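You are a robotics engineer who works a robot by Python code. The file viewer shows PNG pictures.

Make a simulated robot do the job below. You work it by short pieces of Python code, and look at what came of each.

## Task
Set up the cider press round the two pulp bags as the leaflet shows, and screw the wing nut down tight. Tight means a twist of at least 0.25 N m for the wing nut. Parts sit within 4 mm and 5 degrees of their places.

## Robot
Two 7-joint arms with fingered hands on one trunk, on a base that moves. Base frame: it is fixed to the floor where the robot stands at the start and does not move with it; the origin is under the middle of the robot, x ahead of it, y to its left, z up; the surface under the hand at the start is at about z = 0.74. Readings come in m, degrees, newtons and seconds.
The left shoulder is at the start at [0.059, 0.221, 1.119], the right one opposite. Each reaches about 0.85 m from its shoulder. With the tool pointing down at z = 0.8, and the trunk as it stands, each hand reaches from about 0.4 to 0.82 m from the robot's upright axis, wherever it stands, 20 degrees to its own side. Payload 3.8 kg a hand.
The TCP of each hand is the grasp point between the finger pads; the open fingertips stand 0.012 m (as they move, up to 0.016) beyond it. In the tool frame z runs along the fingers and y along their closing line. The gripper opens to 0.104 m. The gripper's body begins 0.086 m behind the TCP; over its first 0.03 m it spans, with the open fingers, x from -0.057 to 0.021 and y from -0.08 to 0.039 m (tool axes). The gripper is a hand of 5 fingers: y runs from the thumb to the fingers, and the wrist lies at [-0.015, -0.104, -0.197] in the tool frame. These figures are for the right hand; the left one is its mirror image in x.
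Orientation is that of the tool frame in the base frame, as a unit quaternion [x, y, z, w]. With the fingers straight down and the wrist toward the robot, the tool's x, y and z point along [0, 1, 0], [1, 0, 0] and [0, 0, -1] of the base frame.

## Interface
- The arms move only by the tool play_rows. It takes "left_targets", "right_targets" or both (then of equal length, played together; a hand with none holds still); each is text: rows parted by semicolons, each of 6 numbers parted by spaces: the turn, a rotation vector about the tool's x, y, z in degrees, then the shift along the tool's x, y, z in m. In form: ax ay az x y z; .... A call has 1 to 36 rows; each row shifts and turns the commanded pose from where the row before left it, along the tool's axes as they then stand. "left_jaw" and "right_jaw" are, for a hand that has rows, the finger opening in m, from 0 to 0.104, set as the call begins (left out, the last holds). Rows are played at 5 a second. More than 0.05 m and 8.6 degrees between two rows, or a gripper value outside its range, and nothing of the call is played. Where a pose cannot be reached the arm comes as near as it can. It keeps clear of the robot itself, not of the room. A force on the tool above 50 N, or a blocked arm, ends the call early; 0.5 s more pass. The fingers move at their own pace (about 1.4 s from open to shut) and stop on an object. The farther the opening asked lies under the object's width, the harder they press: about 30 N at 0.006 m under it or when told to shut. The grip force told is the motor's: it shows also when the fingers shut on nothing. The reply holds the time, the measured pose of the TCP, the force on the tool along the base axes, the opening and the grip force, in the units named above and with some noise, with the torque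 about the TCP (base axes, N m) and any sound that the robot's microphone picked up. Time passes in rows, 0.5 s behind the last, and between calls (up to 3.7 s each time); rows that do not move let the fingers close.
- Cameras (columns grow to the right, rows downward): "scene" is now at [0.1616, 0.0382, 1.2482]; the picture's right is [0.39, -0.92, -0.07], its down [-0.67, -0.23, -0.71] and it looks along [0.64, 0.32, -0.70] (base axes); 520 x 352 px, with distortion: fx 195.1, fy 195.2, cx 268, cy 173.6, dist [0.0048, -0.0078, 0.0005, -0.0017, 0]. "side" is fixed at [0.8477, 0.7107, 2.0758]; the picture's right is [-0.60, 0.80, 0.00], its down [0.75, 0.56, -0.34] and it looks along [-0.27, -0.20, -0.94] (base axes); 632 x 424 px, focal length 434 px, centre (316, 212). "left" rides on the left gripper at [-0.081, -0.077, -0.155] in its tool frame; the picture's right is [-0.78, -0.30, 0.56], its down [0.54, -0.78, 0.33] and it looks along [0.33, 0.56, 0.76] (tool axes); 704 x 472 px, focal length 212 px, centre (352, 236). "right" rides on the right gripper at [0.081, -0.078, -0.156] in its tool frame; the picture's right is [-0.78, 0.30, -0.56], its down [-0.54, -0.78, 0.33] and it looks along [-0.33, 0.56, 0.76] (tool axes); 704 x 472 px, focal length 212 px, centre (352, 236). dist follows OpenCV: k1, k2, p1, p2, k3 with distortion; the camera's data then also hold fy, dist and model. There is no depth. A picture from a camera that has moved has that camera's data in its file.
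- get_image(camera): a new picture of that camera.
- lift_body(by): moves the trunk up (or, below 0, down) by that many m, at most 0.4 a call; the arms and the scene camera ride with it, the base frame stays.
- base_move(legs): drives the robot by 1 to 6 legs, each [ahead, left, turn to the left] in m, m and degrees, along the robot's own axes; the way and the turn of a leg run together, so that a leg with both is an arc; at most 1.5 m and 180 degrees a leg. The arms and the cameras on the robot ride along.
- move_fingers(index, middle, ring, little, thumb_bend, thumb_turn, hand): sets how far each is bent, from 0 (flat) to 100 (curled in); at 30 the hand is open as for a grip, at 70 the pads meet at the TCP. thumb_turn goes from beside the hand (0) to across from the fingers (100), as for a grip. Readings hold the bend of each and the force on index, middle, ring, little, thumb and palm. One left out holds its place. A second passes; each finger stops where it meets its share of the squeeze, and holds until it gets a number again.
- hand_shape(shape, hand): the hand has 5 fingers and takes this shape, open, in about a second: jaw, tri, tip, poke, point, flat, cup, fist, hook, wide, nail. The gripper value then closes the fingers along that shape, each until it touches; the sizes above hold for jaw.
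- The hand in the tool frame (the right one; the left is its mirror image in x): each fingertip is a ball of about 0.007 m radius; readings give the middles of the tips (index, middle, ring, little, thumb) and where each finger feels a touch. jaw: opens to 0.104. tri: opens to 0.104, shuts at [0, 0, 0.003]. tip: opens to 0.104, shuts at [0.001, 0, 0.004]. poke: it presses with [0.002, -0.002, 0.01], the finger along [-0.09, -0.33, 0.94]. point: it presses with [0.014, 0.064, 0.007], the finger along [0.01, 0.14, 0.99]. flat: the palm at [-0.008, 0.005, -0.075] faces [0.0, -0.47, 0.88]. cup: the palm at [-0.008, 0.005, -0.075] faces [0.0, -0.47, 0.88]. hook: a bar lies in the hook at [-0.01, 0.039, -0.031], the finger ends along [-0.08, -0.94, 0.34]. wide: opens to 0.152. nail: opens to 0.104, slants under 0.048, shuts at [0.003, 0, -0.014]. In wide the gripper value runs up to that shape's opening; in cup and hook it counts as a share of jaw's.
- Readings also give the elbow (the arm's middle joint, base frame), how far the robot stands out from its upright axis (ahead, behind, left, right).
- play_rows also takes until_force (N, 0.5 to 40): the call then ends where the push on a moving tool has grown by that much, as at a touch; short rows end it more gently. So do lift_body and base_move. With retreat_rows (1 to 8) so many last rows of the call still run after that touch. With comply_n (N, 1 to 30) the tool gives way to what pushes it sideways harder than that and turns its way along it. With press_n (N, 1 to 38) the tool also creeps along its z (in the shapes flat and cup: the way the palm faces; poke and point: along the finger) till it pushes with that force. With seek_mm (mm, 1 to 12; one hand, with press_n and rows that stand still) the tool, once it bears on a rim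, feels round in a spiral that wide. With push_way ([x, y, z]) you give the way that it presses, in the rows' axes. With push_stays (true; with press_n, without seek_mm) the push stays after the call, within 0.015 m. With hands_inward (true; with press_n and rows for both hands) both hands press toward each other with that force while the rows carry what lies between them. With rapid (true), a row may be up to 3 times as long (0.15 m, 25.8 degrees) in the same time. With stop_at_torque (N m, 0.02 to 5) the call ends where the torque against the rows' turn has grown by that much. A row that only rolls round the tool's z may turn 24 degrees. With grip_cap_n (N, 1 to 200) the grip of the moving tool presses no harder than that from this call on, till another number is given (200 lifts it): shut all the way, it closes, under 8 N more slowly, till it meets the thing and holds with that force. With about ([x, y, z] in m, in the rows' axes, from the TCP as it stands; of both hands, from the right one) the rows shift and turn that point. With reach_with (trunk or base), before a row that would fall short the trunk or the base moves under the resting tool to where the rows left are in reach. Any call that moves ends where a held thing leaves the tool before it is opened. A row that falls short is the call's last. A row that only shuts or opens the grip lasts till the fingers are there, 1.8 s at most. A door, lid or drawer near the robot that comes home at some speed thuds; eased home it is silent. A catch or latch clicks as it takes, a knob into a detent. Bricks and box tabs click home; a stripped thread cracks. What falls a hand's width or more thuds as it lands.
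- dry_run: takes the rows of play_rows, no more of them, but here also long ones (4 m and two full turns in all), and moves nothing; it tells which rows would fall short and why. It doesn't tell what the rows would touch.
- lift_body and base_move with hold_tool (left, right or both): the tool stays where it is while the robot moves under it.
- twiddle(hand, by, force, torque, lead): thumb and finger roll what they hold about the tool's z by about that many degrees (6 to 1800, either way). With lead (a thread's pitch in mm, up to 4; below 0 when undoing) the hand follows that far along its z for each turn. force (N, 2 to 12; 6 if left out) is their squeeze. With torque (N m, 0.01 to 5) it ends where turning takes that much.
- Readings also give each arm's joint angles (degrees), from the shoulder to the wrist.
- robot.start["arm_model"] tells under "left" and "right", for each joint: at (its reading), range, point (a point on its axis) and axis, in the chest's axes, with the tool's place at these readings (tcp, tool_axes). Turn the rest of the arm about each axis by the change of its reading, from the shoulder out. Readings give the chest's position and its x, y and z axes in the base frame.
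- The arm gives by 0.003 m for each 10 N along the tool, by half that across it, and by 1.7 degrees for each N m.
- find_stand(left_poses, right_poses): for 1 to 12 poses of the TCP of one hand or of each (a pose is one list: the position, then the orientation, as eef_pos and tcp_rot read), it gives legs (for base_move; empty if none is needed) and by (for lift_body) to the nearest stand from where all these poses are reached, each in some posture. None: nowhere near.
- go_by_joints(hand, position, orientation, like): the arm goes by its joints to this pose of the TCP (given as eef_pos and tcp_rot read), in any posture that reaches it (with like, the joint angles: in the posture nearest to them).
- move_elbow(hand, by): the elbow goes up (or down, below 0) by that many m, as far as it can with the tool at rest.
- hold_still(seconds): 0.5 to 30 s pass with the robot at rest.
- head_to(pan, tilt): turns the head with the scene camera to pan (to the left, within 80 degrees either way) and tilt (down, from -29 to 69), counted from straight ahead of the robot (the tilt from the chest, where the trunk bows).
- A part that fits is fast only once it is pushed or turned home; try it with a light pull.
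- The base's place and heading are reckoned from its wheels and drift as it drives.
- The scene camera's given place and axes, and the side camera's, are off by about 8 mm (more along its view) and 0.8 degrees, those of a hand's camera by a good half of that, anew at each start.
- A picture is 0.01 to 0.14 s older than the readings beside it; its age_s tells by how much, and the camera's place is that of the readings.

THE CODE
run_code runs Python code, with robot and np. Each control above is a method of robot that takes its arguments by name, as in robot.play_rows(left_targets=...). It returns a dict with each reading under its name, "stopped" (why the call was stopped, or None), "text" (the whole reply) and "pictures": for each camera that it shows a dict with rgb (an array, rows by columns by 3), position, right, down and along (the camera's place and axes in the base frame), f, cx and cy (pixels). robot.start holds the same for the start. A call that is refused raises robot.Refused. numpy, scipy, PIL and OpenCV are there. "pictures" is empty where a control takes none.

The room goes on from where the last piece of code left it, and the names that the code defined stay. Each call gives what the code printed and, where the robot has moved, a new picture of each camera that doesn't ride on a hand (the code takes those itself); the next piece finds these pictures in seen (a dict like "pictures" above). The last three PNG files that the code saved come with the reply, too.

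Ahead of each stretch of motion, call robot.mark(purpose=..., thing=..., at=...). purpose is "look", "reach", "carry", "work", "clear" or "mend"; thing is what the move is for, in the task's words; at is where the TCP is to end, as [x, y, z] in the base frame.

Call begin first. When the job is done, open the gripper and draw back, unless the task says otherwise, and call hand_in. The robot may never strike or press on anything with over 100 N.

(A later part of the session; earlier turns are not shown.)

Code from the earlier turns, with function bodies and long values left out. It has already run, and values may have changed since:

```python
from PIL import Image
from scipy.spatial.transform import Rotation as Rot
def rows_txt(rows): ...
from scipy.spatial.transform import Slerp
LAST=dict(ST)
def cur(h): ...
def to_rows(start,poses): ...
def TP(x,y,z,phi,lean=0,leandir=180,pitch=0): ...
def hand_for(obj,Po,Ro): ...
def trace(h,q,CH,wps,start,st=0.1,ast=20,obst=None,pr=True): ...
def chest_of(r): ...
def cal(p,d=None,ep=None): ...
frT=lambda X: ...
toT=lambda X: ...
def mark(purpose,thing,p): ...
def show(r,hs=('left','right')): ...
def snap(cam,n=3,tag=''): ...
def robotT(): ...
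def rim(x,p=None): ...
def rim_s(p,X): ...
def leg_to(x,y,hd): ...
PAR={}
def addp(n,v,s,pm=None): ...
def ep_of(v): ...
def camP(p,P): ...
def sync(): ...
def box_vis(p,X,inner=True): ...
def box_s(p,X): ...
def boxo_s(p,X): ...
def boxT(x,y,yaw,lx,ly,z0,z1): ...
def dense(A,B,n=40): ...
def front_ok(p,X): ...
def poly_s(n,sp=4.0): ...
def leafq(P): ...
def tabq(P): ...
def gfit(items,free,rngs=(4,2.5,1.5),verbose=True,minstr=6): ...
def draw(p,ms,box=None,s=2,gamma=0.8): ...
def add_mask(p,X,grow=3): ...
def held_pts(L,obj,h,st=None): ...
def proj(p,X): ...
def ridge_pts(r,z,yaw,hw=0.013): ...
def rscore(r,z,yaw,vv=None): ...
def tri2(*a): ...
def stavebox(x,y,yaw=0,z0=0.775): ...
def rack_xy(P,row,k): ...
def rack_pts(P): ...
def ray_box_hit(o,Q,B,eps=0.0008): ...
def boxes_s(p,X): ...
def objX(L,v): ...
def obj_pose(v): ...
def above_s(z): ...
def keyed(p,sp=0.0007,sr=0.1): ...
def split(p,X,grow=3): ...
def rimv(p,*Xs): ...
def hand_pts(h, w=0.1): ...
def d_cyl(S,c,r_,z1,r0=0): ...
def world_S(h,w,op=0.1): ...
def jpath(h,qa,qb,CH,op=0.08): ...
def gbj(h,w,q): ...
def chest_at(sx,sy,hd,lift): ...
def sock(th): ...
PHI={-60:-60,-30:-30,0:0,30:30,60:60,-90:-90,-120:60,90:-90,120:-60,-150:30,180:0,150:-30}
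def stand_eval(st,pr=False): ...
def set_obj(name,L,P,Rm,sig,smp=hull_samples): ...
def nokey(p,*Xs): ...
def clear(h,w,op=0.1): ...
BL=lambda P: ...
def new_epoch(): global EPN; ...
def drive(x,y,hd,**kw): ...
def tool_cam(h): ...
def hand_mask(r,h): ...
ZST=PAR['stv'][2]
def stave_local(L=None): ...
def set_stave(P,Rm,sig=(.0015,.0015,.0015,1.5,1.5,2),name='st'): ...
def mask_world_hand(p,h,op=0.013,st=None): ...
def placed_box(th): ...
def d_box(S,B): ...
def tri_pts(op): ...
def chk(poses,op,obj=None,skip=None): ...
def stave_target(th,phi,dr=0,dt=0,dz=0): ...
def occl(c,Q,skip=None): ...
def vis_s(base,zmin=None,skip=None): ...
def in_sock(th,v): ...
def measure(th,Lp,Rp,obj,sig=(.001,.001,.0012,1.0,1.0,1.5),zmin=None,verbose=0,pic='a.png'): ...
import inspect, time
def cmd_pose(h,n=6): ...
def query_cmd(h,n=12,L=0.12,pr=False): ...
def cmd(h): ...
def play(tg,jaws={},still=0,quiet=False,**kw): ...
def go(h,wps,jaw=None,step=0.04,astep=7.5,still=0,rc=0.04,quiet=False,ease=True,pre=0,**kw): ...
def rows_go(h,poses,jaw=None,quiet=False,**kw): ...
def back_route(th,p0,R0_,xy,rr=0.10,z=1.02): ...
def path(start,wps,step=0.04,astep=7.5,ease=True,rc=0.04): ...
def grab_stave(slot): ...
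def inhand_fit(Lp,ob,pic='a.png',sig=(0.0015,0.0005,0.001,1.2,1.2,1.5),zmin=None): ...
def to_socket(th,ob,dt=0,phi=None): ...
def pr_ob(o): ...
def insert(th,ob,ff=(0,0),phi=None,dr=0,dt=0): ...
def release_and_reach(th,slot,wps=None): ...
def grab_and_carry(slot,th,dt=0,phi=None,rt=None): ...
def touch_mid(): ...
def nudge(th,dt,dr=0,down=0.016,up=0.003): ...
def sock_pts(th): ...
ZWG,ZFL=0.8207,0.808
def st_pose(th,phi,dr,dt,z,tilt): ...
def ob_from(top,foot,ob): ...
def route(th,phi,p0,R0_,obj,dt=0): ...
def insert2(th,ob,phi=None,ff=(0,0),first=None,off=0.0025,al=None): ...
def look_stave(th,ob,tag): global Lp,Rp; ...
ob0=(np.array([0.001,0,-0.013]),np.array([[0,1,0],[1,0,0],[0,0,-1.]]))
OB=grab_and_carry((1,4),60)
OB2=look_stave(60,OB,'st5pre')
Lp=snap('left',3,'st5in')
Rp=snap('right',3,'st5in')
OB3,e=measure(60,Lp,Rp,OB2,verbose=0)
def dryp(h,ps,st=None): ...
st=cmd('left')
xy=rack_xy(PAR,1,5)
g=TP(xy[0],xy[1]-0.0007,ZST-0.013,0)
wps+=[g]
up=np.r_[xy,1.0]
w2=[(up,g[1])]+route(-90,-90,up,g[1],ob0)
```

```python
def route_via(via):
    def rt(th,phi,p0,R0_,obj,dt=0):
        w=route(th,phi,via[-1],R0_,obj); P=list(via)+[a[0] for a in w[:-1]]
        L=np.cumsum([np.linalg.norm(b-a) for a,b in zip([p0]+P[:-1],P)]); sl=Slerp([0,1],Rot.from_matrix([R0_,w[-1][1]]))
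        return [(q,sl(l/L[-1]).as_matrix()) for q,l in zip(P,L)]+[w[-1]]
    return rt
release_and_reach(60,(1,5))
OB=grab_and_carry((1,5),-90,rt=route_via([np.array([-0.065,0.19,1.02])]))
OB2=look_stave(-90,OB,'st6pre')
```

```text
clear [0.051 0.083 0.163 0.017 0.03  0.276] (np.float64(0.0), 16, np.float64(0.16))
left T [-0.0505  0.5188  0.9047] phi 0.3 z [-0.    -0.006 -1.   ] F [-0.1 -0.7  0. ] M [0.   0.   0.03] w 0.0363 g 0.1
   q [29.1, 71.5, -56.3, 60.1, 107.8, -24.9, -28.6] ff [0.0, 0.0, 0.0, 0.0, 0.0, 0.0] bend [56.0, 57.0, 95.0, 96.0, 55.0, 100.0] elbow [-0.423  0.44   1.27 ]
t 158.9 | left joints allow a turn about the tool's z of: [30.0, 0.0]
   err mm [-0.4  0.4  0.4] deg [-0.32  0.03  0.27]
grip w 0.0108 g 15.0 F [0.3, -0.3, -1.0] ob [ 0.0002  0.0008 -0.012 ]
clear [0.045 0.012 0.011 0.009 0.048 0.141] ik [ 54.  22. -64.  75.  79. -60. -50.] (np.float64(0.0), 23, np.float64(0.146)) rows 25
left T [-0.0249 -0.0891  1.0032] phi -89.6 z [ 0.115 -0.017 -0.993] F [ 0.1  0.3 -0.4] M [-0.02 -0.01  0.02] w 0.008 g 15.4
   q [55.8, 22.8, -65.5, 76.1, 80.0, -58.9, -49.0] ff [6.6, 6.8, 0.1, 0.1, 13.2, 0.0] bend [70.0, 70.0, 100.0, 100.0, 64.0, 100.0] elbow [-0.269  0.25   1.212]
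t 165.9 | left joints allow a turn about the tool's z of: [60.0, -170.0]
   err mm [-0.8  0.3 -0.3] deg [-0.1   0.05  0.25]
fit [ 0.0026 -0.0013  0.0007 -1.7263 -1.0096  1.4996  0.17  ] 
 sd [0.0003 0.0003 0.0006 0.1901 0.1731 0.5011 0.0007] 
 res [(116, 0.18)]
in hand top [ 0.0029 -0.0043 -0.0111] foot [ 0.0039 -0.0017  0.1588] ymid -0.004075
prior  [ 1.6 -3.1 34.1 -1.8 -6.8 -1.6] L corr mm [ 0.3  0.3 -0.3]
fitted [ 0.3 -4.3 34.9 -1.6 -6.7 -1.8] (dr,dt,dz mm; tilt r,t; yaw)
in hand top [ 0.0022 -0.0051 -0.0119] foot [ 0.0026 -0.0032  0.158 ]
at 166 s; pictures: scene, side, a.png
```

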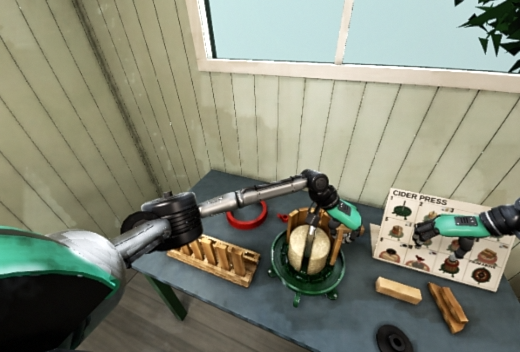

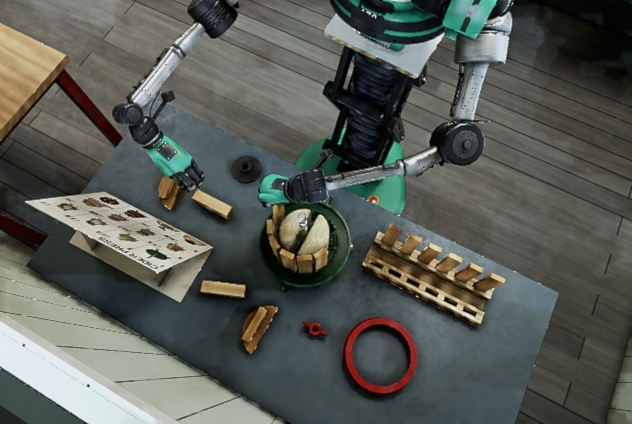

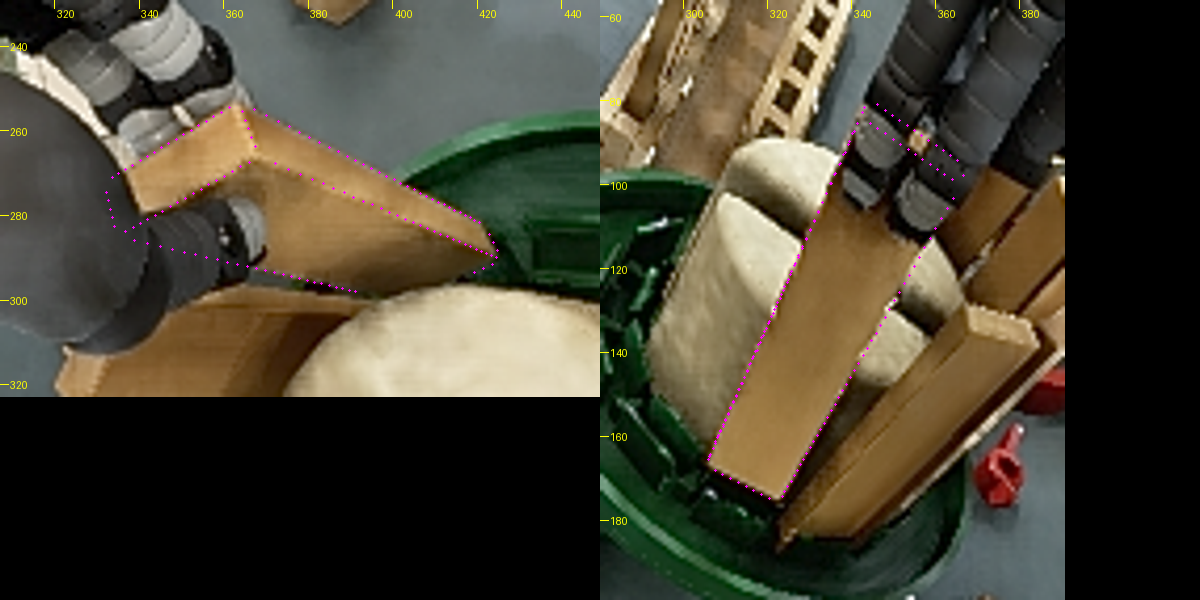

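```python
h=insert2(-90,OB2,ff=(0.0,-0.0003))
Lp=snap('left',3,'st6in'); Rp=snap('right',3,'st6in')
OB3,e=measure(-90,Lp,Rp,OB2,verbose=0); pr_ob(OB3)
st=cmd('left'); xy=rack_xy(PAR,0,0); wps=back_route(-90,*st,xy); g=TP(xy[0],xy[1]-0.0007,ZST-0.013,0); wps+=[g]
up=np.r_[xy,1.0]; w2=[(up,g[1])]+route(-120,-120,up,g[1],ob0)+[hand_for(ob0,*st_pose(-120,-120,0,0,ZFL,0))]
print(dryp('left',wps+w2))
print(trace('left',np.radians(LAST['left_joint angles']),chest_of(LAST),wps+w2,cur('left'),pr=True)[1:])
```

```text
clear [ 0.023  0.009 -0.028  0.004  0.279  0.156] 13
STOPPED: stopped in row 13 (left hand): the force on the tool changed by as much as was asked; the commanded pose now lies on the row's line, as far along as the tool got
left T [-0.0018 -0.093   0.9679] phi -87.7 z [-0.001  0.014 -1.   ] F [-0.4 -0.   0.2] M [ 0.01  0.03 -0.01] w 0.008 g 14.8
   q [57.8, 13.1, -65.5, 55.6, 85.0, -61.6, -56.3] ff [6.6, 6.9, 0.1, 0.0, 13.5, 0.1] bend [70.0, 70.0, 100.0, 100.0, 64.0, 100.0] elbow [-0.254  0.202  1.216]
t 169.7 | left joints allow a turn about the tool's z of: [20.0, -150.0] / stopped in row 13 (left hand): the force on the tool changed by as much as was asked; the commanded pose now lies on the row's line, as far along as the tool got
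foot dr,dt,dz [-0.8  0.4  1.9]
prior  [-2.8  0.  -1.7  0.3  0.1  0. ] L corr mm [0.5 1.6 0. ]
fitted [-0.8  0.1 -1.8 -0.1 -0.2 -0. ] (dr,dt,dz mm; tilt r,t; yaw)
in hand top [ 0.0015 -0.006  -0.0116] foot [ 0.0023 -0.0033  0.1584]
every row is in reach
[ 56.  26. -66.  83.  76. -60. -29.] 0.0 49 el [-0.27  0.27  1.22] wr [-0.05  0.02  1.22] 0.167
[ 49.  43. -66. 108.  60. -56.   2.] 0.0 36 el [-0.32  0.34  1.22] wr [-0.13  0.07  1.22] 0.219
[ 41.  58. -62. 119.  48. -54.  23.] 0.0 25 el [-0.37  0.4   1.23] wr [-0.18  0.13  1.21] 0.269
[ 32.  70. -58. 125.  37. -52.  44.] 0.0 19 el [-0.42  0.44  1.26] wr [-0.21  0.19  1.2 ] 0.316
[ 23.  77. -56. 124.  25. -50.  65.] 0.0 20 el [-0.44  0.45  1.28] wr [-0.23  0.23  1.16] 0.341
[ 19.  74. -57. 120.  19. -49.  70.] 0.0 24 el [-0.45  0.45  1.27] wr [-0.23  0.23  1.13] 0.339
[ 24.  80. -54. 128.  29. -51.  63.] 0.0 16 el [-0.45  0.46  1.3 ] wr [-0.23  0.23  1.19] 0.355
[ 27.  77. -54. 129.  36. -47.  44.] 0.0 15 el [-0.44  0.45  1.29] wr [-0.23  0.21  1.2 ] 0.342
[ 32.  70. -57. 127.  47. -46.  21.] 0.0 17 el [-0.42  0.44  1.26] wr [-0.21  0.18  1.21] 0.32
[ 38.  62. -60. 123.  59. -48.  -2.] 0.0 21 el [-0.39  0.41  1.24] wr [-0.19  0.15  1.21] 0.29
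[ 44.  52. -63. 116.  71. -53. -24.] 0.0 28 el [-0.35  0.38  1.22] wr [-0.16  0.11  1.22] 0.254
[ 50.  40. -65. 104.  81. -60. -45.] 0.0 40 el [-0.31  0.33  1.21] wr [-0.12  0.06  1.22] 0.211
[ 55.  27. -67.  84.  90. -70. -70.] 0.0 45 el [-0.27  0.27  1.21] wr [-0.06  0.02  1.21] 0.165
[ 60.  10. -68.  49.  95. -79. -88.] 0.0 33 el [-0.25  0.19  1.22] wr [0.02 0.01 1.16] 0.106
(np.float64(0.0), 15, np.float64(0.106))
at 170 s; pictures: scene, side, a.png
```

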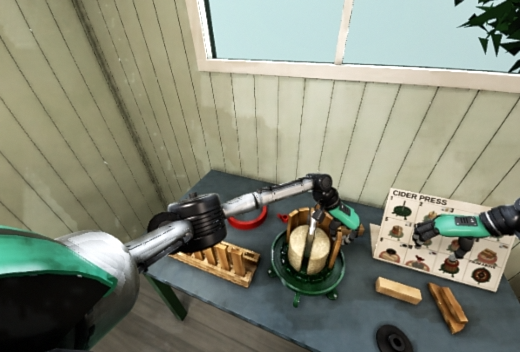

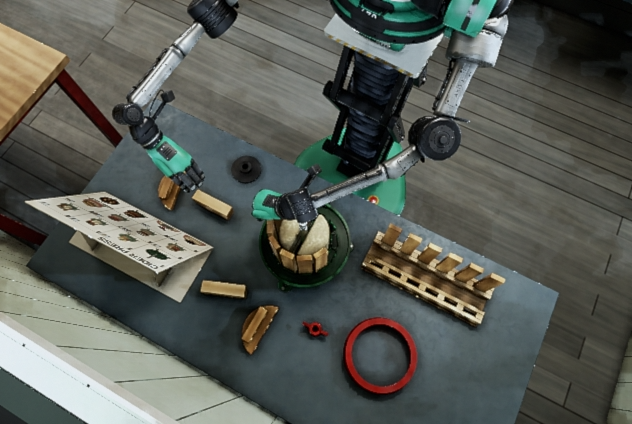

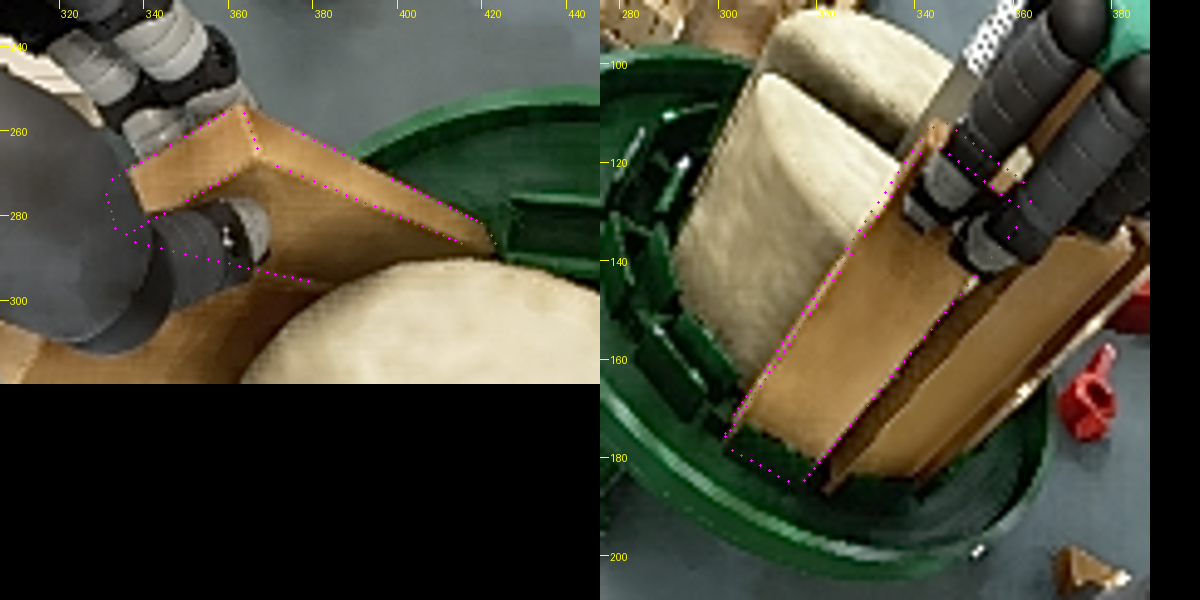

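```python
release_and_reach(-90,(0,0))
OB=grab_and_carry((0,0),-120)
OB2=look_stave(-120,OB,'st7pre')
```

```text
clear [0.037 0.087 0.146 0.027 0.03  0.156] (np.float64(0.0), 19, np.float64(0.165))
left T [-0.1316  0.2203  0.9057] phi 0.0 z [-0.001  0.004 -1.   ] F [0.5 0.2 1.4] M [-0.03 -0.02  0.03] w 0.036 g 0.1
   q [20.4, 72.0, -60.8, 116.2, 14.9, -46.8, 72.6] ff [0.1, 0.0, 0.1, 0.1, 0.0, 0.1] bend [56.0, 56.0, 95.0, 96.0, 56.0, 100.0] elbow [-0.44   0.444  1.258]
t 175.5 | left joints allow a turn about the tool's z of: [30.0, -130.0]
   err mm [-1.6  1.1  1.4] deg [0.25 0.06 0.03]
grip w 0.0107 g 14.5 F [0.5, 0.2, 0.1] ob [ 0.0001  0.0014 -0.0121]
clear [0.045 0.012 0.011 0.009 0.02  0.181] ik [ 57.  23. -66.  73.  94. -74. -81.] (np.float64(0.0), 15, np.float64(0.147)) rows 23
left T [-0.0658 -0.0646  1.0033] phi -120.0 z [ 0.102 -0.07  -0.992] F [-0.6  0.1  0.5] M [ 0.02  0.01 -0.02] w 0.0077 g 15.3
   q [57.6, 23.6, -67.0, 73.5, 94.8, -73.5, -81.0] ff [6.6, 8.6, 0.0, 0.0, 15.3, 0.0] bend [67.0, 67.0, 100.0, 100.0, 67.0, 100.0] elbow [-0.264  0.254  1.221]
t 182.1 | left joints allow a turn about the tool's z of: [110.0, -180.0]
   err mm [-0.8  0.3 -0.1] deg [ 0.06 -0.08  0.12]
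fit [ 0.0007 -0.0003  0.0003 -0.6924 -1.9599 -1.79    0.1699] 
 sd [0.0003 0.0003 0.0006 0.1475 0.1571 0.4824 0.0007] 
 res [(128, 0.17)]
in hand top [ 0.001   0.0006 -0.0117] foot [-0.002   0.0006  0.1581] ymid -0.00042500000000000003
prior  [ 1.6 -7.8 35.1 -0.6 -6.   1.8] L corr mm [0.5 1.1 0.5]
fitted [ 1.4 -8.1 35.4 -0.6 -5.9  1.8] (dr,dt,dz mm; tilt r,t; yaw)
in hand top [ 0.0007 -0.0009 -0.012 ] foot [-0.0028 -0.0008  0.1579]
at 182 s; pictures: scene, side, a.png
```

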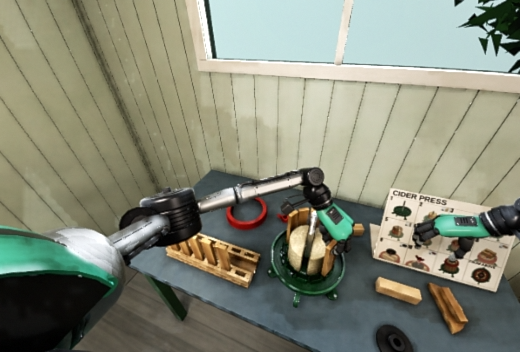

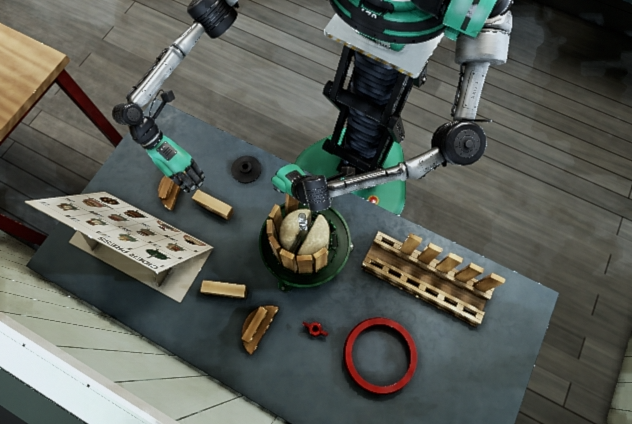

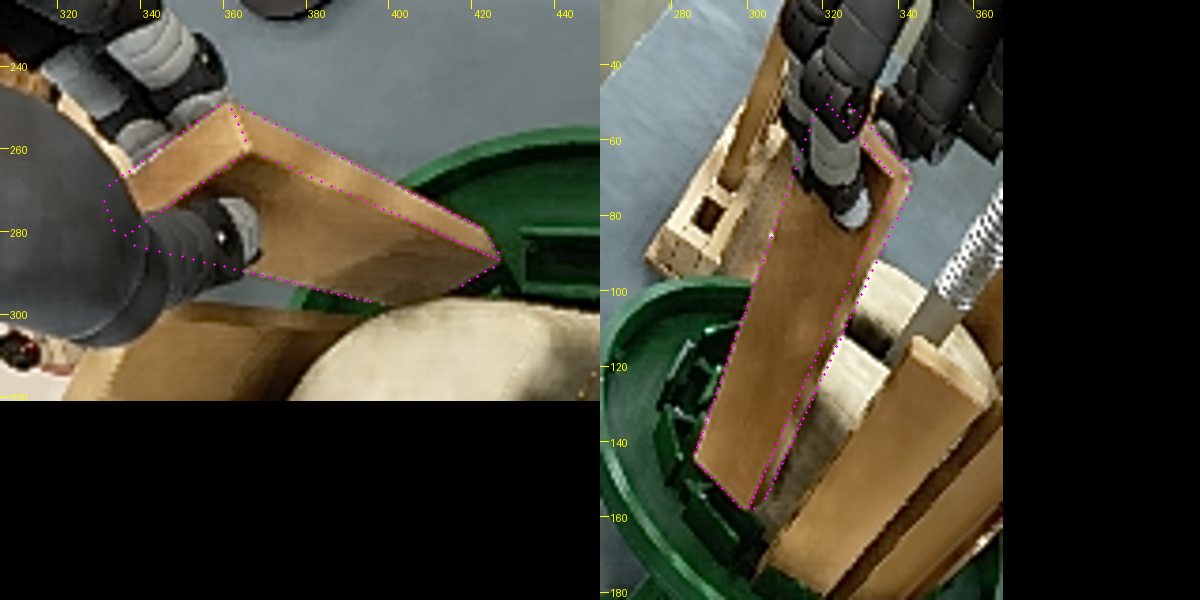

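```python
h=insert2(-120,OB2,ff=(0.0,-0.0003))
Lp=snap('left',3,'st7in'); Rp=snap('right',3,'st7in')
OB3,e=measure(-120,Lp,Rp,OB2,verbose=0); pr_ob(OB3)
```

```text
clear [ 0.022  0.009 -0.028  0.004  0.266  0.16 ] 13
STOPPED: stopped in row 13 (left hand): the force on the tool changed by as much as was asked; the commanded pose now lies on the row's line, as far along as the tool got
left T [-0.0452 -0.0763  0.9684] phi -121.5 z [ 0.021 -0.006 -1.   ] F [ 0.3 -0.8 -0.2] M [ 0.    0.   -0.01] w 0.0066 g 15.7
   q [60.9, 11.3, -69.6, 50.8, 96.2, -77.9, -89.3] ff [5.5, 9.4, 0.1, 0.0, 15.0, 0.1] bend [68.0, 68.0, 100.0, 100.0, 68.0, 100.0] elbow [-0.247  0.188  1.228]
t 185.8 | left joints allow a turn about the tool's z of: [20.0, -210.0] / stopped in row 13 (left hand): the force on the tool changed by as much as was asked; the commanded pose now lies on the row's line, as far along as the tool got
foot dr,dt,dz [-1.3 -0.5  2.5]
prior  [-2.   0.7 -0.8  0.3 -0.1  0.2] L corr mm [1.3 0.2 0. ]
fitted [-2.8 -1.4 -1.5  0.4  0.3 -1.4] (dr,dt,dz mm; tilt r,t; yaw)
in hand top [ 0.0008 -0.0023 -0.0114] foot [-0.0037 -0.0023  0.1585]
at 186 s; pictures: scene, side, a.png
```

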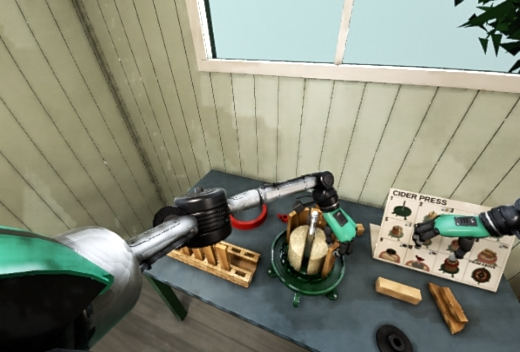

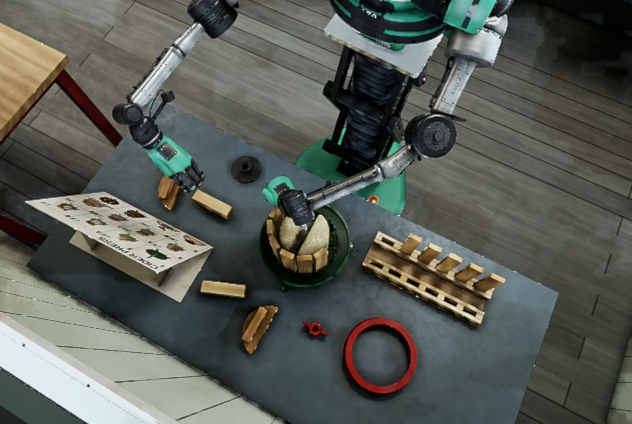

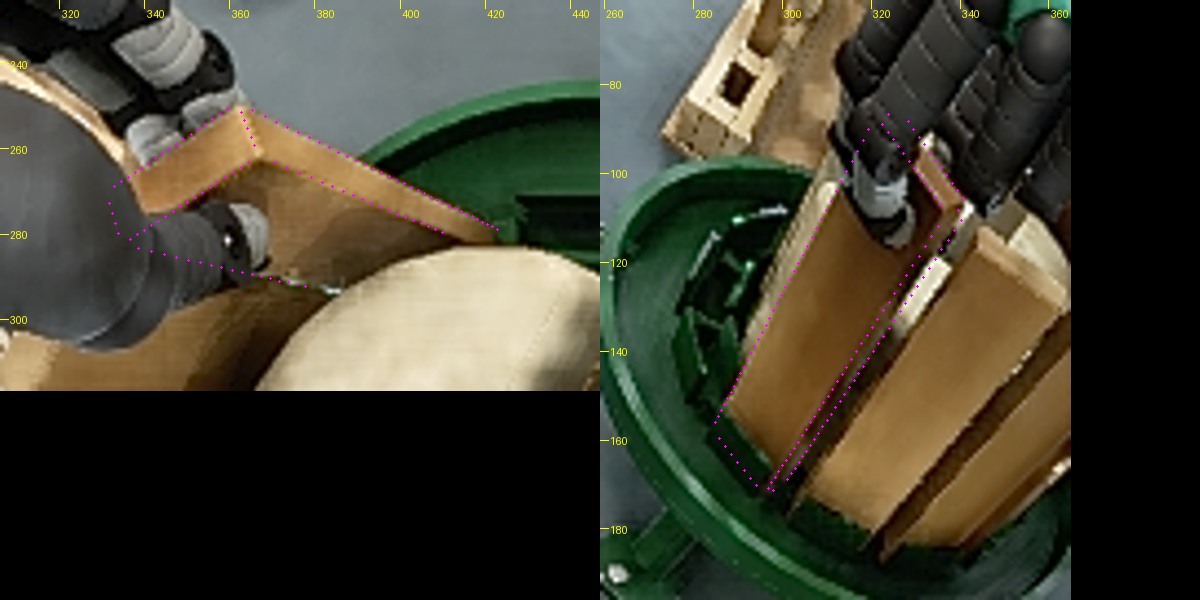

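```python
release_and_reach(-120,(0,1))
OB=grab_and_carry((0,1),90)
OB2=look_stave(90,OB,'st8pre')
```

```text
clear [0.039 0.087 0.163 0.026 0.031 0.182] (np.float64(0.0), 21, np.float64(0.161))
left T [-0.1294  0.2789  0.9048] phi -0.1 z [-0.    -0.003 -1.   ] F [ 0.5 -0.8 -0.3] M [-0.03  0.01  0.01] w 0.0369 g 0.1
   q [20.2, 79.1, -61.9, 112.2, 18.3, -35.7, 71.8] ff [0.1, 0.1, 0.1, 0.0, 0.0, 0.0] bend [56.0, 56.0, 95.0, 96.0, 56.0, 100.0] elbow [-0.455  0.454  1.29 ]
t 192.4 | left joints allow a turn about the tool's z of: [20.0, -140.0]
   err mm [ 0.6 -0.1  0.5] deg [-0.16  0.01 -0.14]
grip w 0.0085 g 14.9 F [-0.6, 0.6, -0.6] ob [ 0.      0.     -0.0119]
clear [0.044 0.012 0.011 0.009 0.019 0.342] ik [ 47.  44. -54.  83.  92. -65. -67.] (np.float64(0.0), 21, np.float64(0.245)) rows 19
left T [-0.024   0.091   1.0043] phi -90.0 z [ 0.119 -0.017 -0.993] F [ 0.3 -0.5 -0.9] M [ 0.05 -0.02  0.  ] w 0.0082 g 15.1
   q [50.8, 46.1, -59.8, 83.4, 95.3, -62.3, -67.2] ff [7.0, 7.0, 0.0, 0.0, 13.9, 0.0] bend [68.0, 68.0, 100.0, 100.0, 65.0, 100.0] elbow [-0.321  0.36   1.232]
t 198.4 | left joints allow a turn about the tool's z of: [120.0, -160.0]
   err mm [0.2 0.8 0.7] deg [-0.14 -0.18  0.11]
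fit [ 0.0011  0.      0.0003  0.1283 -2.1775  0.363   0.17  ] 
 sd [0.0003 0.0003 0.0006 0.1345 0.1679 0.5136 0.0007] 
 res [(136, 0.17)]
in hand top [ 0.0014 -0.0009 -0.0116] foot [-0.001  -0.0039  0.1584] ymid -0.0025249999999999995
prior  [ 5.2  4.8 35.6 -0.1  5.9 -0.2] L corr mm [1.3 0.7 0.2]
fitted [ 5.   4.6 35.2 -0.1  5.9 -0. ] (dr,dt,dz mm; tilt r,t; yaw)
in hand top [ 0.003  -0.0016 -0.0119] foot [ 0.0003 -0.0049  0.1581]
at 198 s; pictures: scene, side, a.png
```

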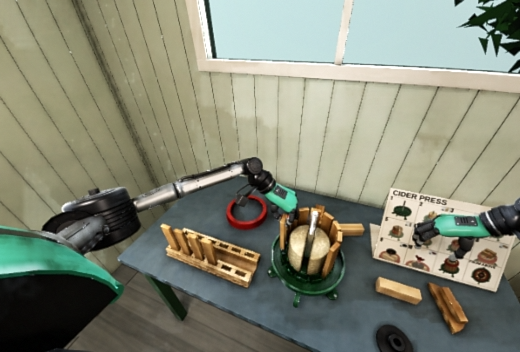

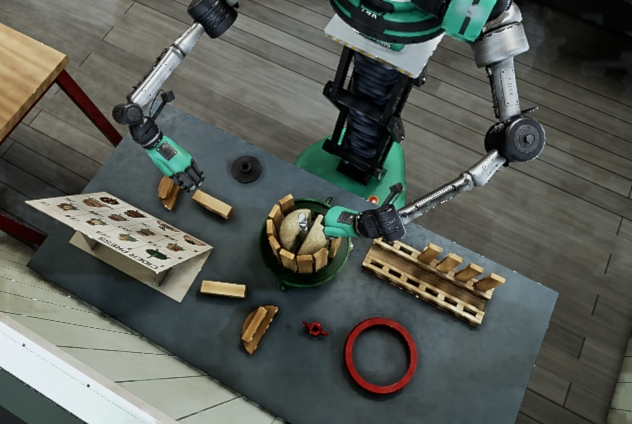

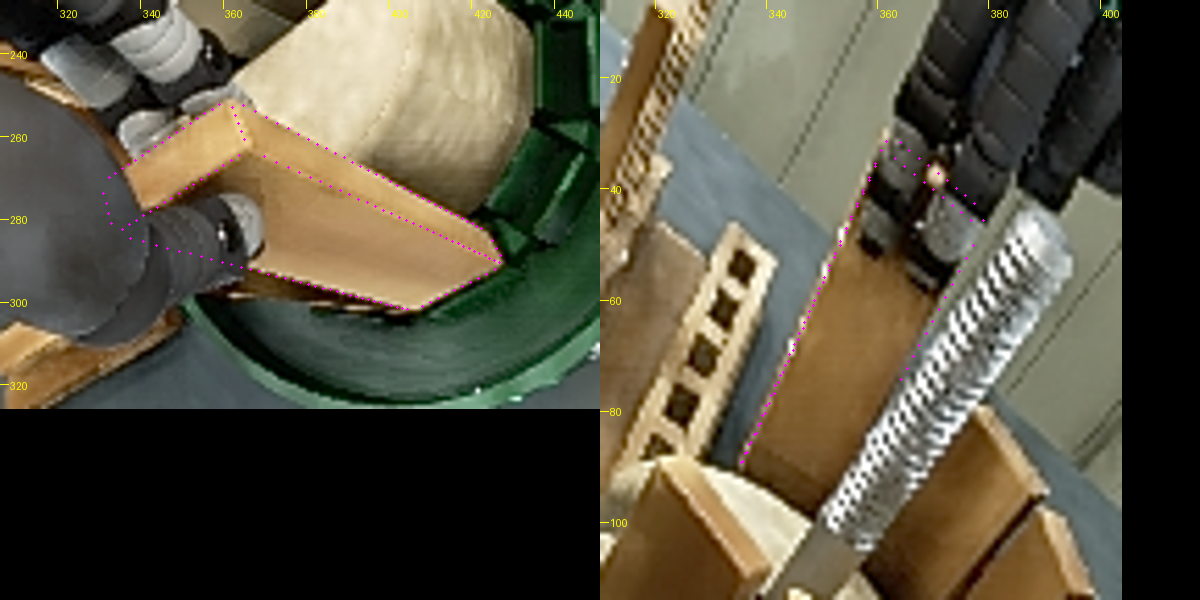

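```python
h=insert2(90,OB2,ff=(0.0,0.0003))
Lp=snap('left',3,'st8in'); Rp=snap('right',3,'st8in')
OB3,e=measure(90,Lp,Rp,OB2,verbose=0); pr_ob(OB3)
```

```text
clear [ 0.038  0.009 -0.028  0.004  0.232  0.337] 13
left T [-0.0031  0.0847  0.9671] phi -89.9 z [ 0.019 -0.019 -1.   ] F [ 0.1 -0.   1.9] M [ 0.02 -0.02  0.02] w 0.0084 g 14.9
   q [53.2, 36.3, -61.4, 65.4, 98.2, -66.7, -74.0] ff [7.3, 8.1, 0.0, 0.0, 15.3, 0.0] bend [69.0, 68.0, 100.0, 100.0, 65.0, 100.0] elbow [-0.29   0.317  1.217]
t 201.7 | left joints allow a turn about the tool's z of: [40.0, -220.0]
   err mm [-0.1 -1.3  3.5] deg [-0.01 -0.15  0.01]
foot dr,dt,dz [-1.6 -0.3  1. ]
prior  [-0.4  0.3 -3.  -0.   0.   0.1] L corr mm [ 0.1  1.  -0.4]
fitted [-1.7 -0.4 -2.7  0.4  0.3 -1.5] (dr,dt,dz mm; tilt r,t; yaw)
in hand top [ 0.0026 -0.0027 -0.0115] foot [ 0.0004 -0.0049  0.1585]
at 202 s; pictures: scene, side, a.png
```

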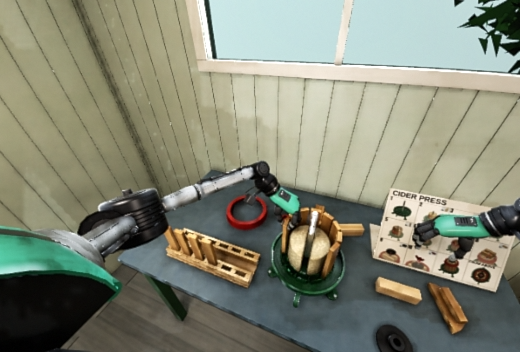

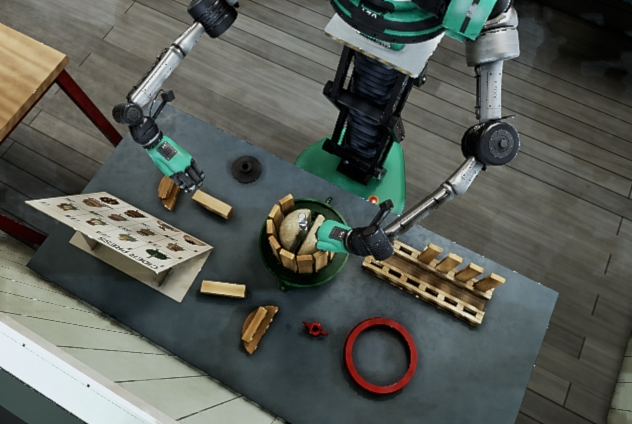

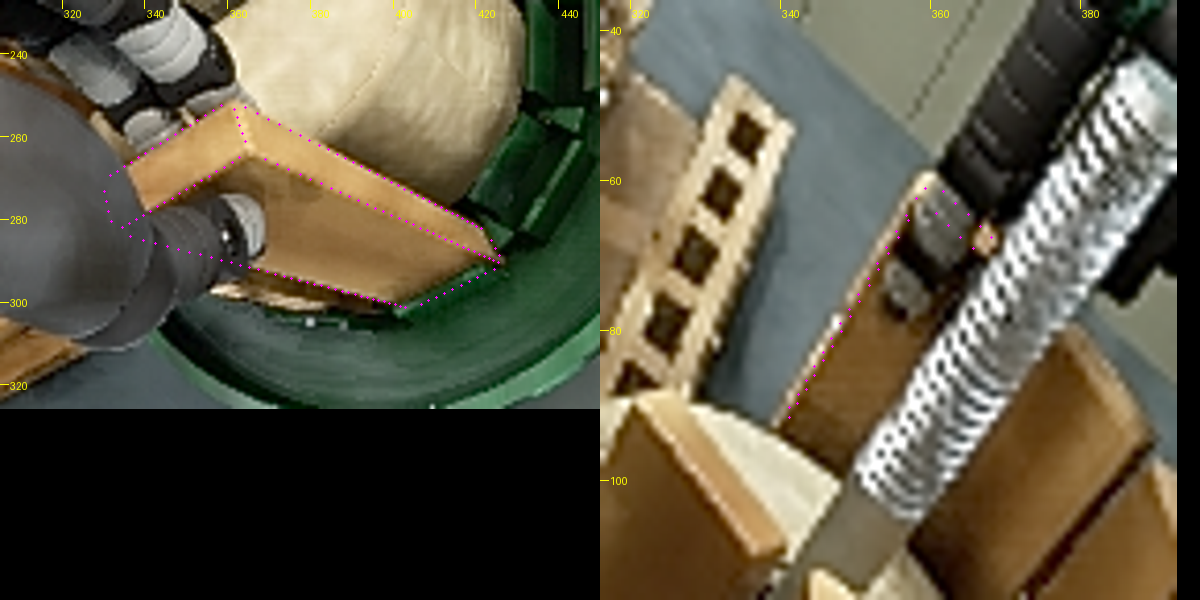

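```python
print(chk([cmd('left')],0.036))
release_and_reach(90,(0,2))
OB=grab_and_carry((0,2),120)
OB2=look_stave(120,OB,'st9pre')
```

```text
[0.033 0.036 0.117 0.008 0.236 0.332]
clear [0.046 0.084 0.162 0.017 0.03  0.345] (np.float64(0.0), 29, np.float64(0.268))
left T [-0.1303  0.339   0.9041] phi -0.3 z [-0.001  0.004 -1.   ] F [-0.4  0.3 -0.4] M [-0.01 -0.02  0.04] w 0.0356 g 0.1
   q [25.2, 84.9, -68.5, 107.3, 22.2, -25.9, 69.7] ff [0.0, 0.1, 0.1, 0.0, 0.0, 0.1] bend [56.0, 56.0, 95.0, 96.0, 56.0, 100.0] elbow [-0.461  0.46   1.317]
t 207.5 | left joints allow a turn about the tool's z of: [10.0, -150.0]
   err mm [-0.3  0.2 -0.2] deg [ 0.25  0.06 -0.3 ]
grip w 0.01 g 15.4 F [-0.3, -0.3, -1.3] ob [ 0.0007  0.0002 -0.013 ]
clear [0.045 0.012 0.011 0.009 0.02  0.324] ik [ 41.  54. -59. 108.  63. -50. -13.] (np.float64(0.0), 23, np.float64(0.245)) rows 15
left T [-0.0659  0.0639  1.0023] phi -60.4 z [ 0.114  0.045 -0.993] F [ 0.1  0.3 -0.6] M [-0.02 -0.01 -0.01] w 0.0079 g 14.8
   q [46.1, 55.2, -64.7, 107.8, 64.0, -47.1, -11.6] ff [7.4, 7.7, 0.1, 0.0, 15.0, 0.0] bend [68.0, 67.0, 100.0, 100.0, 66.0, 100.0] elbow [-0.354  0.39   1.239]
t 212.4 | left joints allow a turn about the tool's z of: [170.0, -140.0]
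   err mm [ 0.6 -2.1 -0.1] deg [-0.22 -0.   -0.09]
fit [ 0.0012 -0.0018  0.0014  0.389  -2.0532 -1.0963  0.1702] 
 sd [0.0003 0.0003 0.0006 0.1313 0.1511 0.459  0.0007] 
 res [(138, 0.22)]
in hand top [ 0.0022 -0.0016 -0.0116] foot [-0.0011 -0.0053  0.1585] ymid -0.0014999999999999996
prior  [ 2.2  6.1 33.4 -0.2  5.8  1. ] L corr mm [ 0.8  0.  -0.3]
fitted [ 2.9  7.1 34.4 -0.2  5.8  0.5] (dr,dt,dz mm; tilt r,t; yaw)
in hand top [ 0.0023 -0.0021 -0.013 ] foot [-0.0012 -0.0057  0.157 ]
at 212 s; pictures: scene, side, a.png
```

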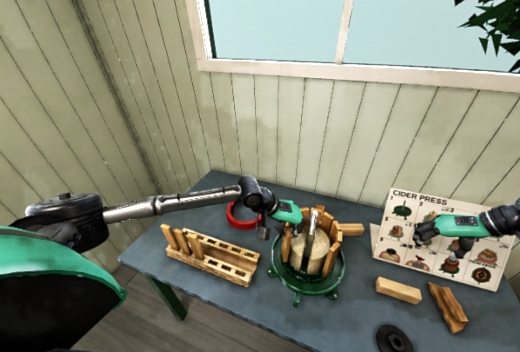

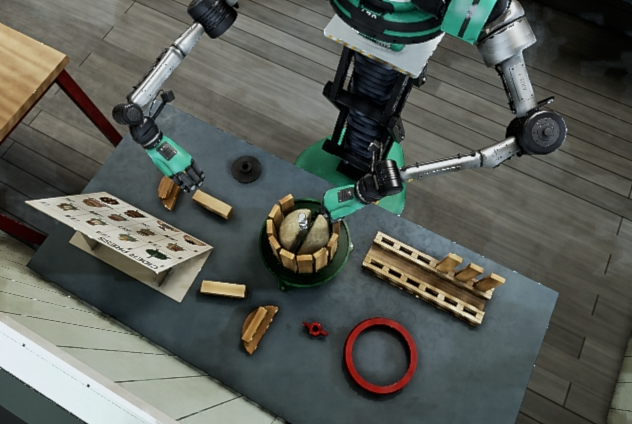

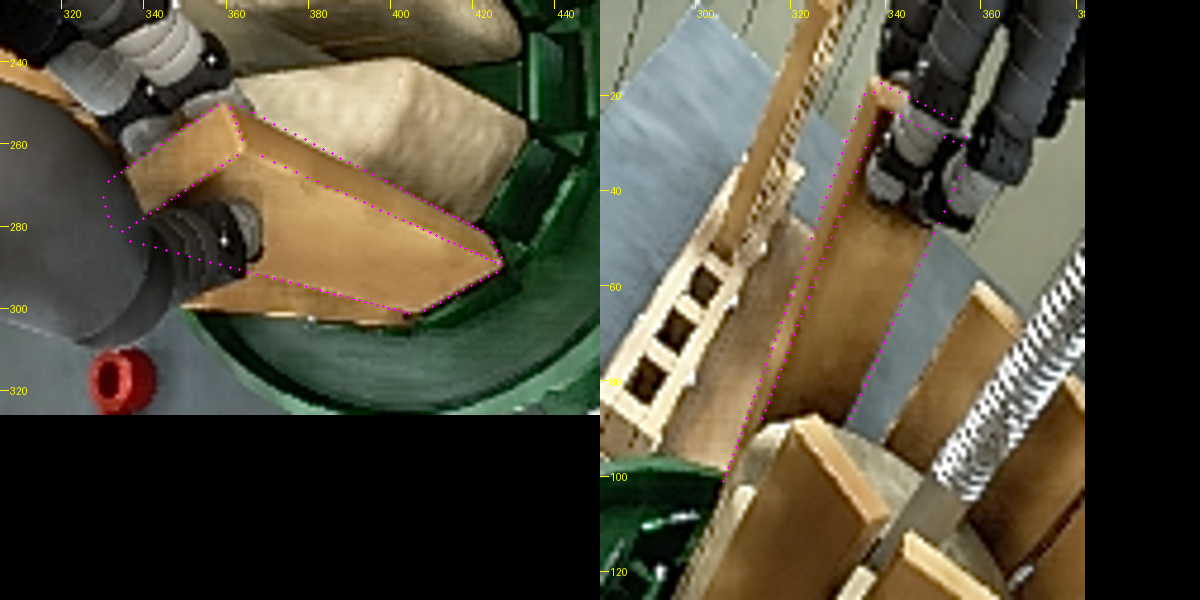

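```python
h=insert2(120,OB2,ff=(0.0,-0.0006))
Lp=snap('left',3,'st9in'); Rp=snap('right',3,'st9in')
OB3,e=measure(120,Lp,Rp,OB2,verbose=0); pr_ob(OB3)
Image.fromarray(Lp['rgb']).save('b.png')
```

```text
clear [ 0.038  0.01  -0.028  0.004  0.269  0.318] 13
STOPPED: stopped in row 13 (left hand): the force on the tool changed by as much as was asked; the commanded pose now lies on the row's line, as far along as the tool got
left T [-0.0447  0.0732  0.9663] phi -60.7 z [ 0.026 -0.008 -1.   ] F [ 0.9 -0.5 -0.6] M [ 0.02 -0.01 -0.01] w 0.0082 g 15.1
   q [45.6, 50.5, -64.7, 94.6, 76.5, -45.4, -24.9] ff [7.6, 8.1, 0.0, 0.0, 15.8, 0.0] bend [68.0, 68.0, 100.0, 100.0, 66.0, 100.0] elbow [-0.343  0.374  1.223]
t 216.2 | left joints allow a turn about the tool's z of: [150.0, -180.0] / stopped in row 13 (left hand): the force on the tool changed by as much as was asked; the commanded pose now lies on the row's line, as far along as the tool got
foot dr,dt,dz [0.2 0.2 1.3]
prior  [-0.7 -1.3 -2.5 -0.1 -0.1  0.1] L corr mm [ 1.7 -0.1 -0.4]
fitted [-0.6 -1.2 -2.3  0.3 -0.  -3.2] (dr,dt,dz mm; tilt r,t; yaw)
in hand top [ 0.0033 -0.0024 -0.0127] foot [ 0.0001 -0.0049  0.1573]
at 216 s; pictures: scene, side, a.png, b.png
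```

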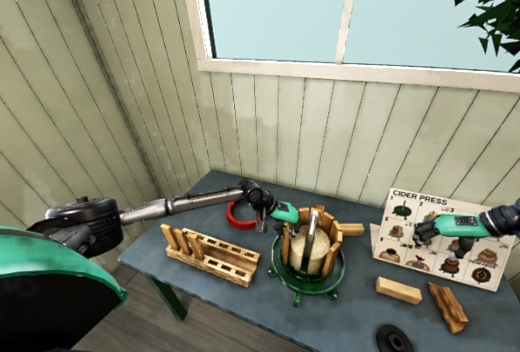

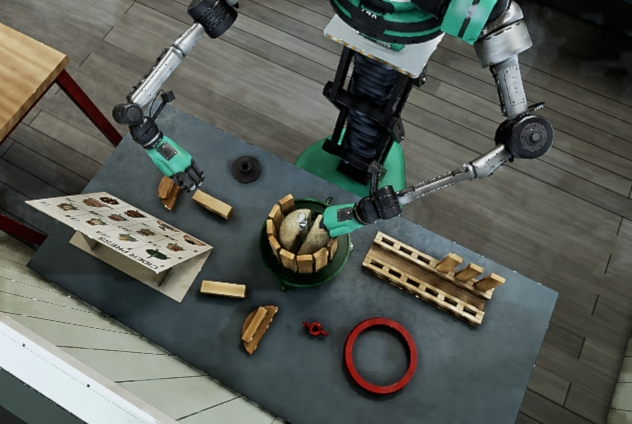

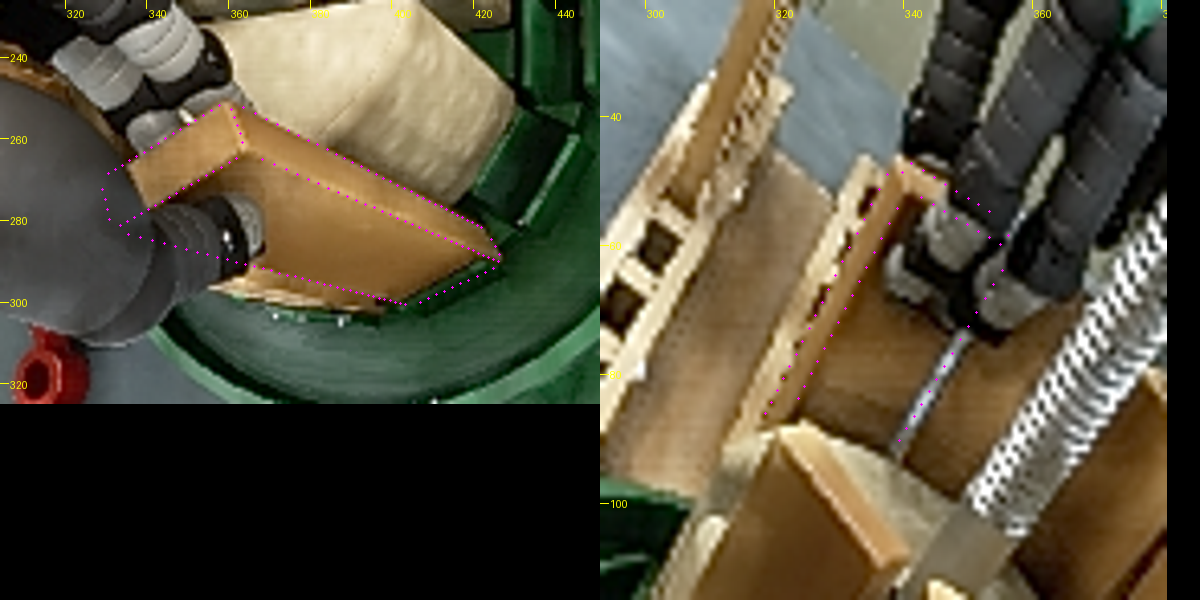

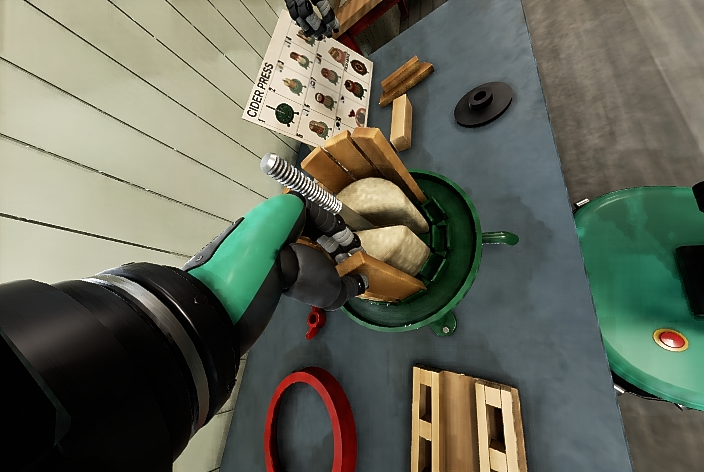

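```python
src=inspect.getsource(grab_and_carry).replace('[0.9,1.2,0]','[0.7,-0.2,0]'); exec(src)
st=cmd('left'); xy=rack_xy(PAR,0,3); wps=back_route(120,*st,xy); g=TP(xy[0],xy[1]-0.0007,ZST-0.013,0); wps+=[g]
up=np.r_[xy,1.0]; w2=[(up,g[1])]+route(-150,PHI[-150],up,g[1],ob0)+[hand_for(ob0,*st_pose(-150,PHI[-150],0,0,0.821,-10)),hand_for(ob0,*st_pose(-150,PHI[-150],0,0,ZFL,0))]
d_=dryp('left',wps+w2); print(d_); assert 'every row' in d_
release_and_reach(120,(0,3))
OB=grab_and_carry((0,3),-150)
OB2=look_stave(-150,OB,'st10pre')
```

```text
every row is in reach
clear [0.056 0.084 0.164 0.018 0.029 0.348] (np.float64(0.0), 30, np.float64(0.281))
left T [-0.1308  0.3997  0.9041] phi -0.1 z [ 0.  0. -1.] F [ 0.5  0.2 -0.4] M [-0.04  0.03  0.03] w 0.0367 g 0.1
   q [26.1, 88.0, -70.1, 99.9, 33.0, -16.2, 59.4] ff [0.0, 0.0, 0.1, 0.0, 0.0, 0.1] bend [56.0, 56.0, 95.0, 96.0, 56.0, 100.0] elbow [-0.468  0.464  1.331]
t 221.4 | left joints allow a turn about the tool's z of: [0.0, -170.0]
   err mm [-0.8  1.  -0.2] deg [-0.   -0.   -0.14]
grip w 0.0111 g 6.7 F [-0.3, 0.8, 0.7] ob [-0.0001  0.0006 -0.0127]
clear [0.046 0.012 0.011 0.009 0.023 0.222] ik [  43.   26.  -69.  109.   10. -100.  101.] (np.float64(0.0), 11, np.float64(0.249)) rows 18
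left T [-0.0914 -0.0244  1.0056] phi 30.1 z [ 0.078 -0.112 -0.991] F [ 0.5 -0.2 -0.2] M [-0.   -0.01  0.04] w 0.0107 g 14.7
   q [45.3, 26.9, -72.1, 109.4, 12.5, -99.7, 103.0] ff [6.9, 7.2, 0.0, 0.0, 14.2, 0.1] bend [69.0, 69.0, 100.0, 100.0, 65.0, 100.0] elbow [-0.305  0.27   1.171]
t 226.9 | left joints allow a turn about the tool's z of: [260.0, -70.0]
   err mm [-0.8  0.4  2.8] deg [-0.18 -0.04  0.  ]
fit [-0.0004  0.0003  0.0004 -1.2314 -0.0951 -1.0716  0.1701] 
 sd [0.0003 0.0003 0.0006 0.1308 0.1597 0.4995 0.0007] 
 res [(132, 0.24)]
in hand top [-0.0004 -0.0002 -0.0122] foot [-0.0018  0.0013  0.1579] ymid -0.0016500000000000004
prior  [-0.2 -2.4 37.9  1.2 -8.2  1.3] L corr mm [ 0.1  0.6 -0.4]
fitted [ 0.1 -2.3 38.6  1.2 -8.2  1.1] (dr,dt,dz mm; tilt r,t; yaw)
in hand top [ 0.0002 -0.0005 -0.0127] foot [-0.001   0.0012  0.1573]
at 227 s; pictures: scene, side, a.png
```

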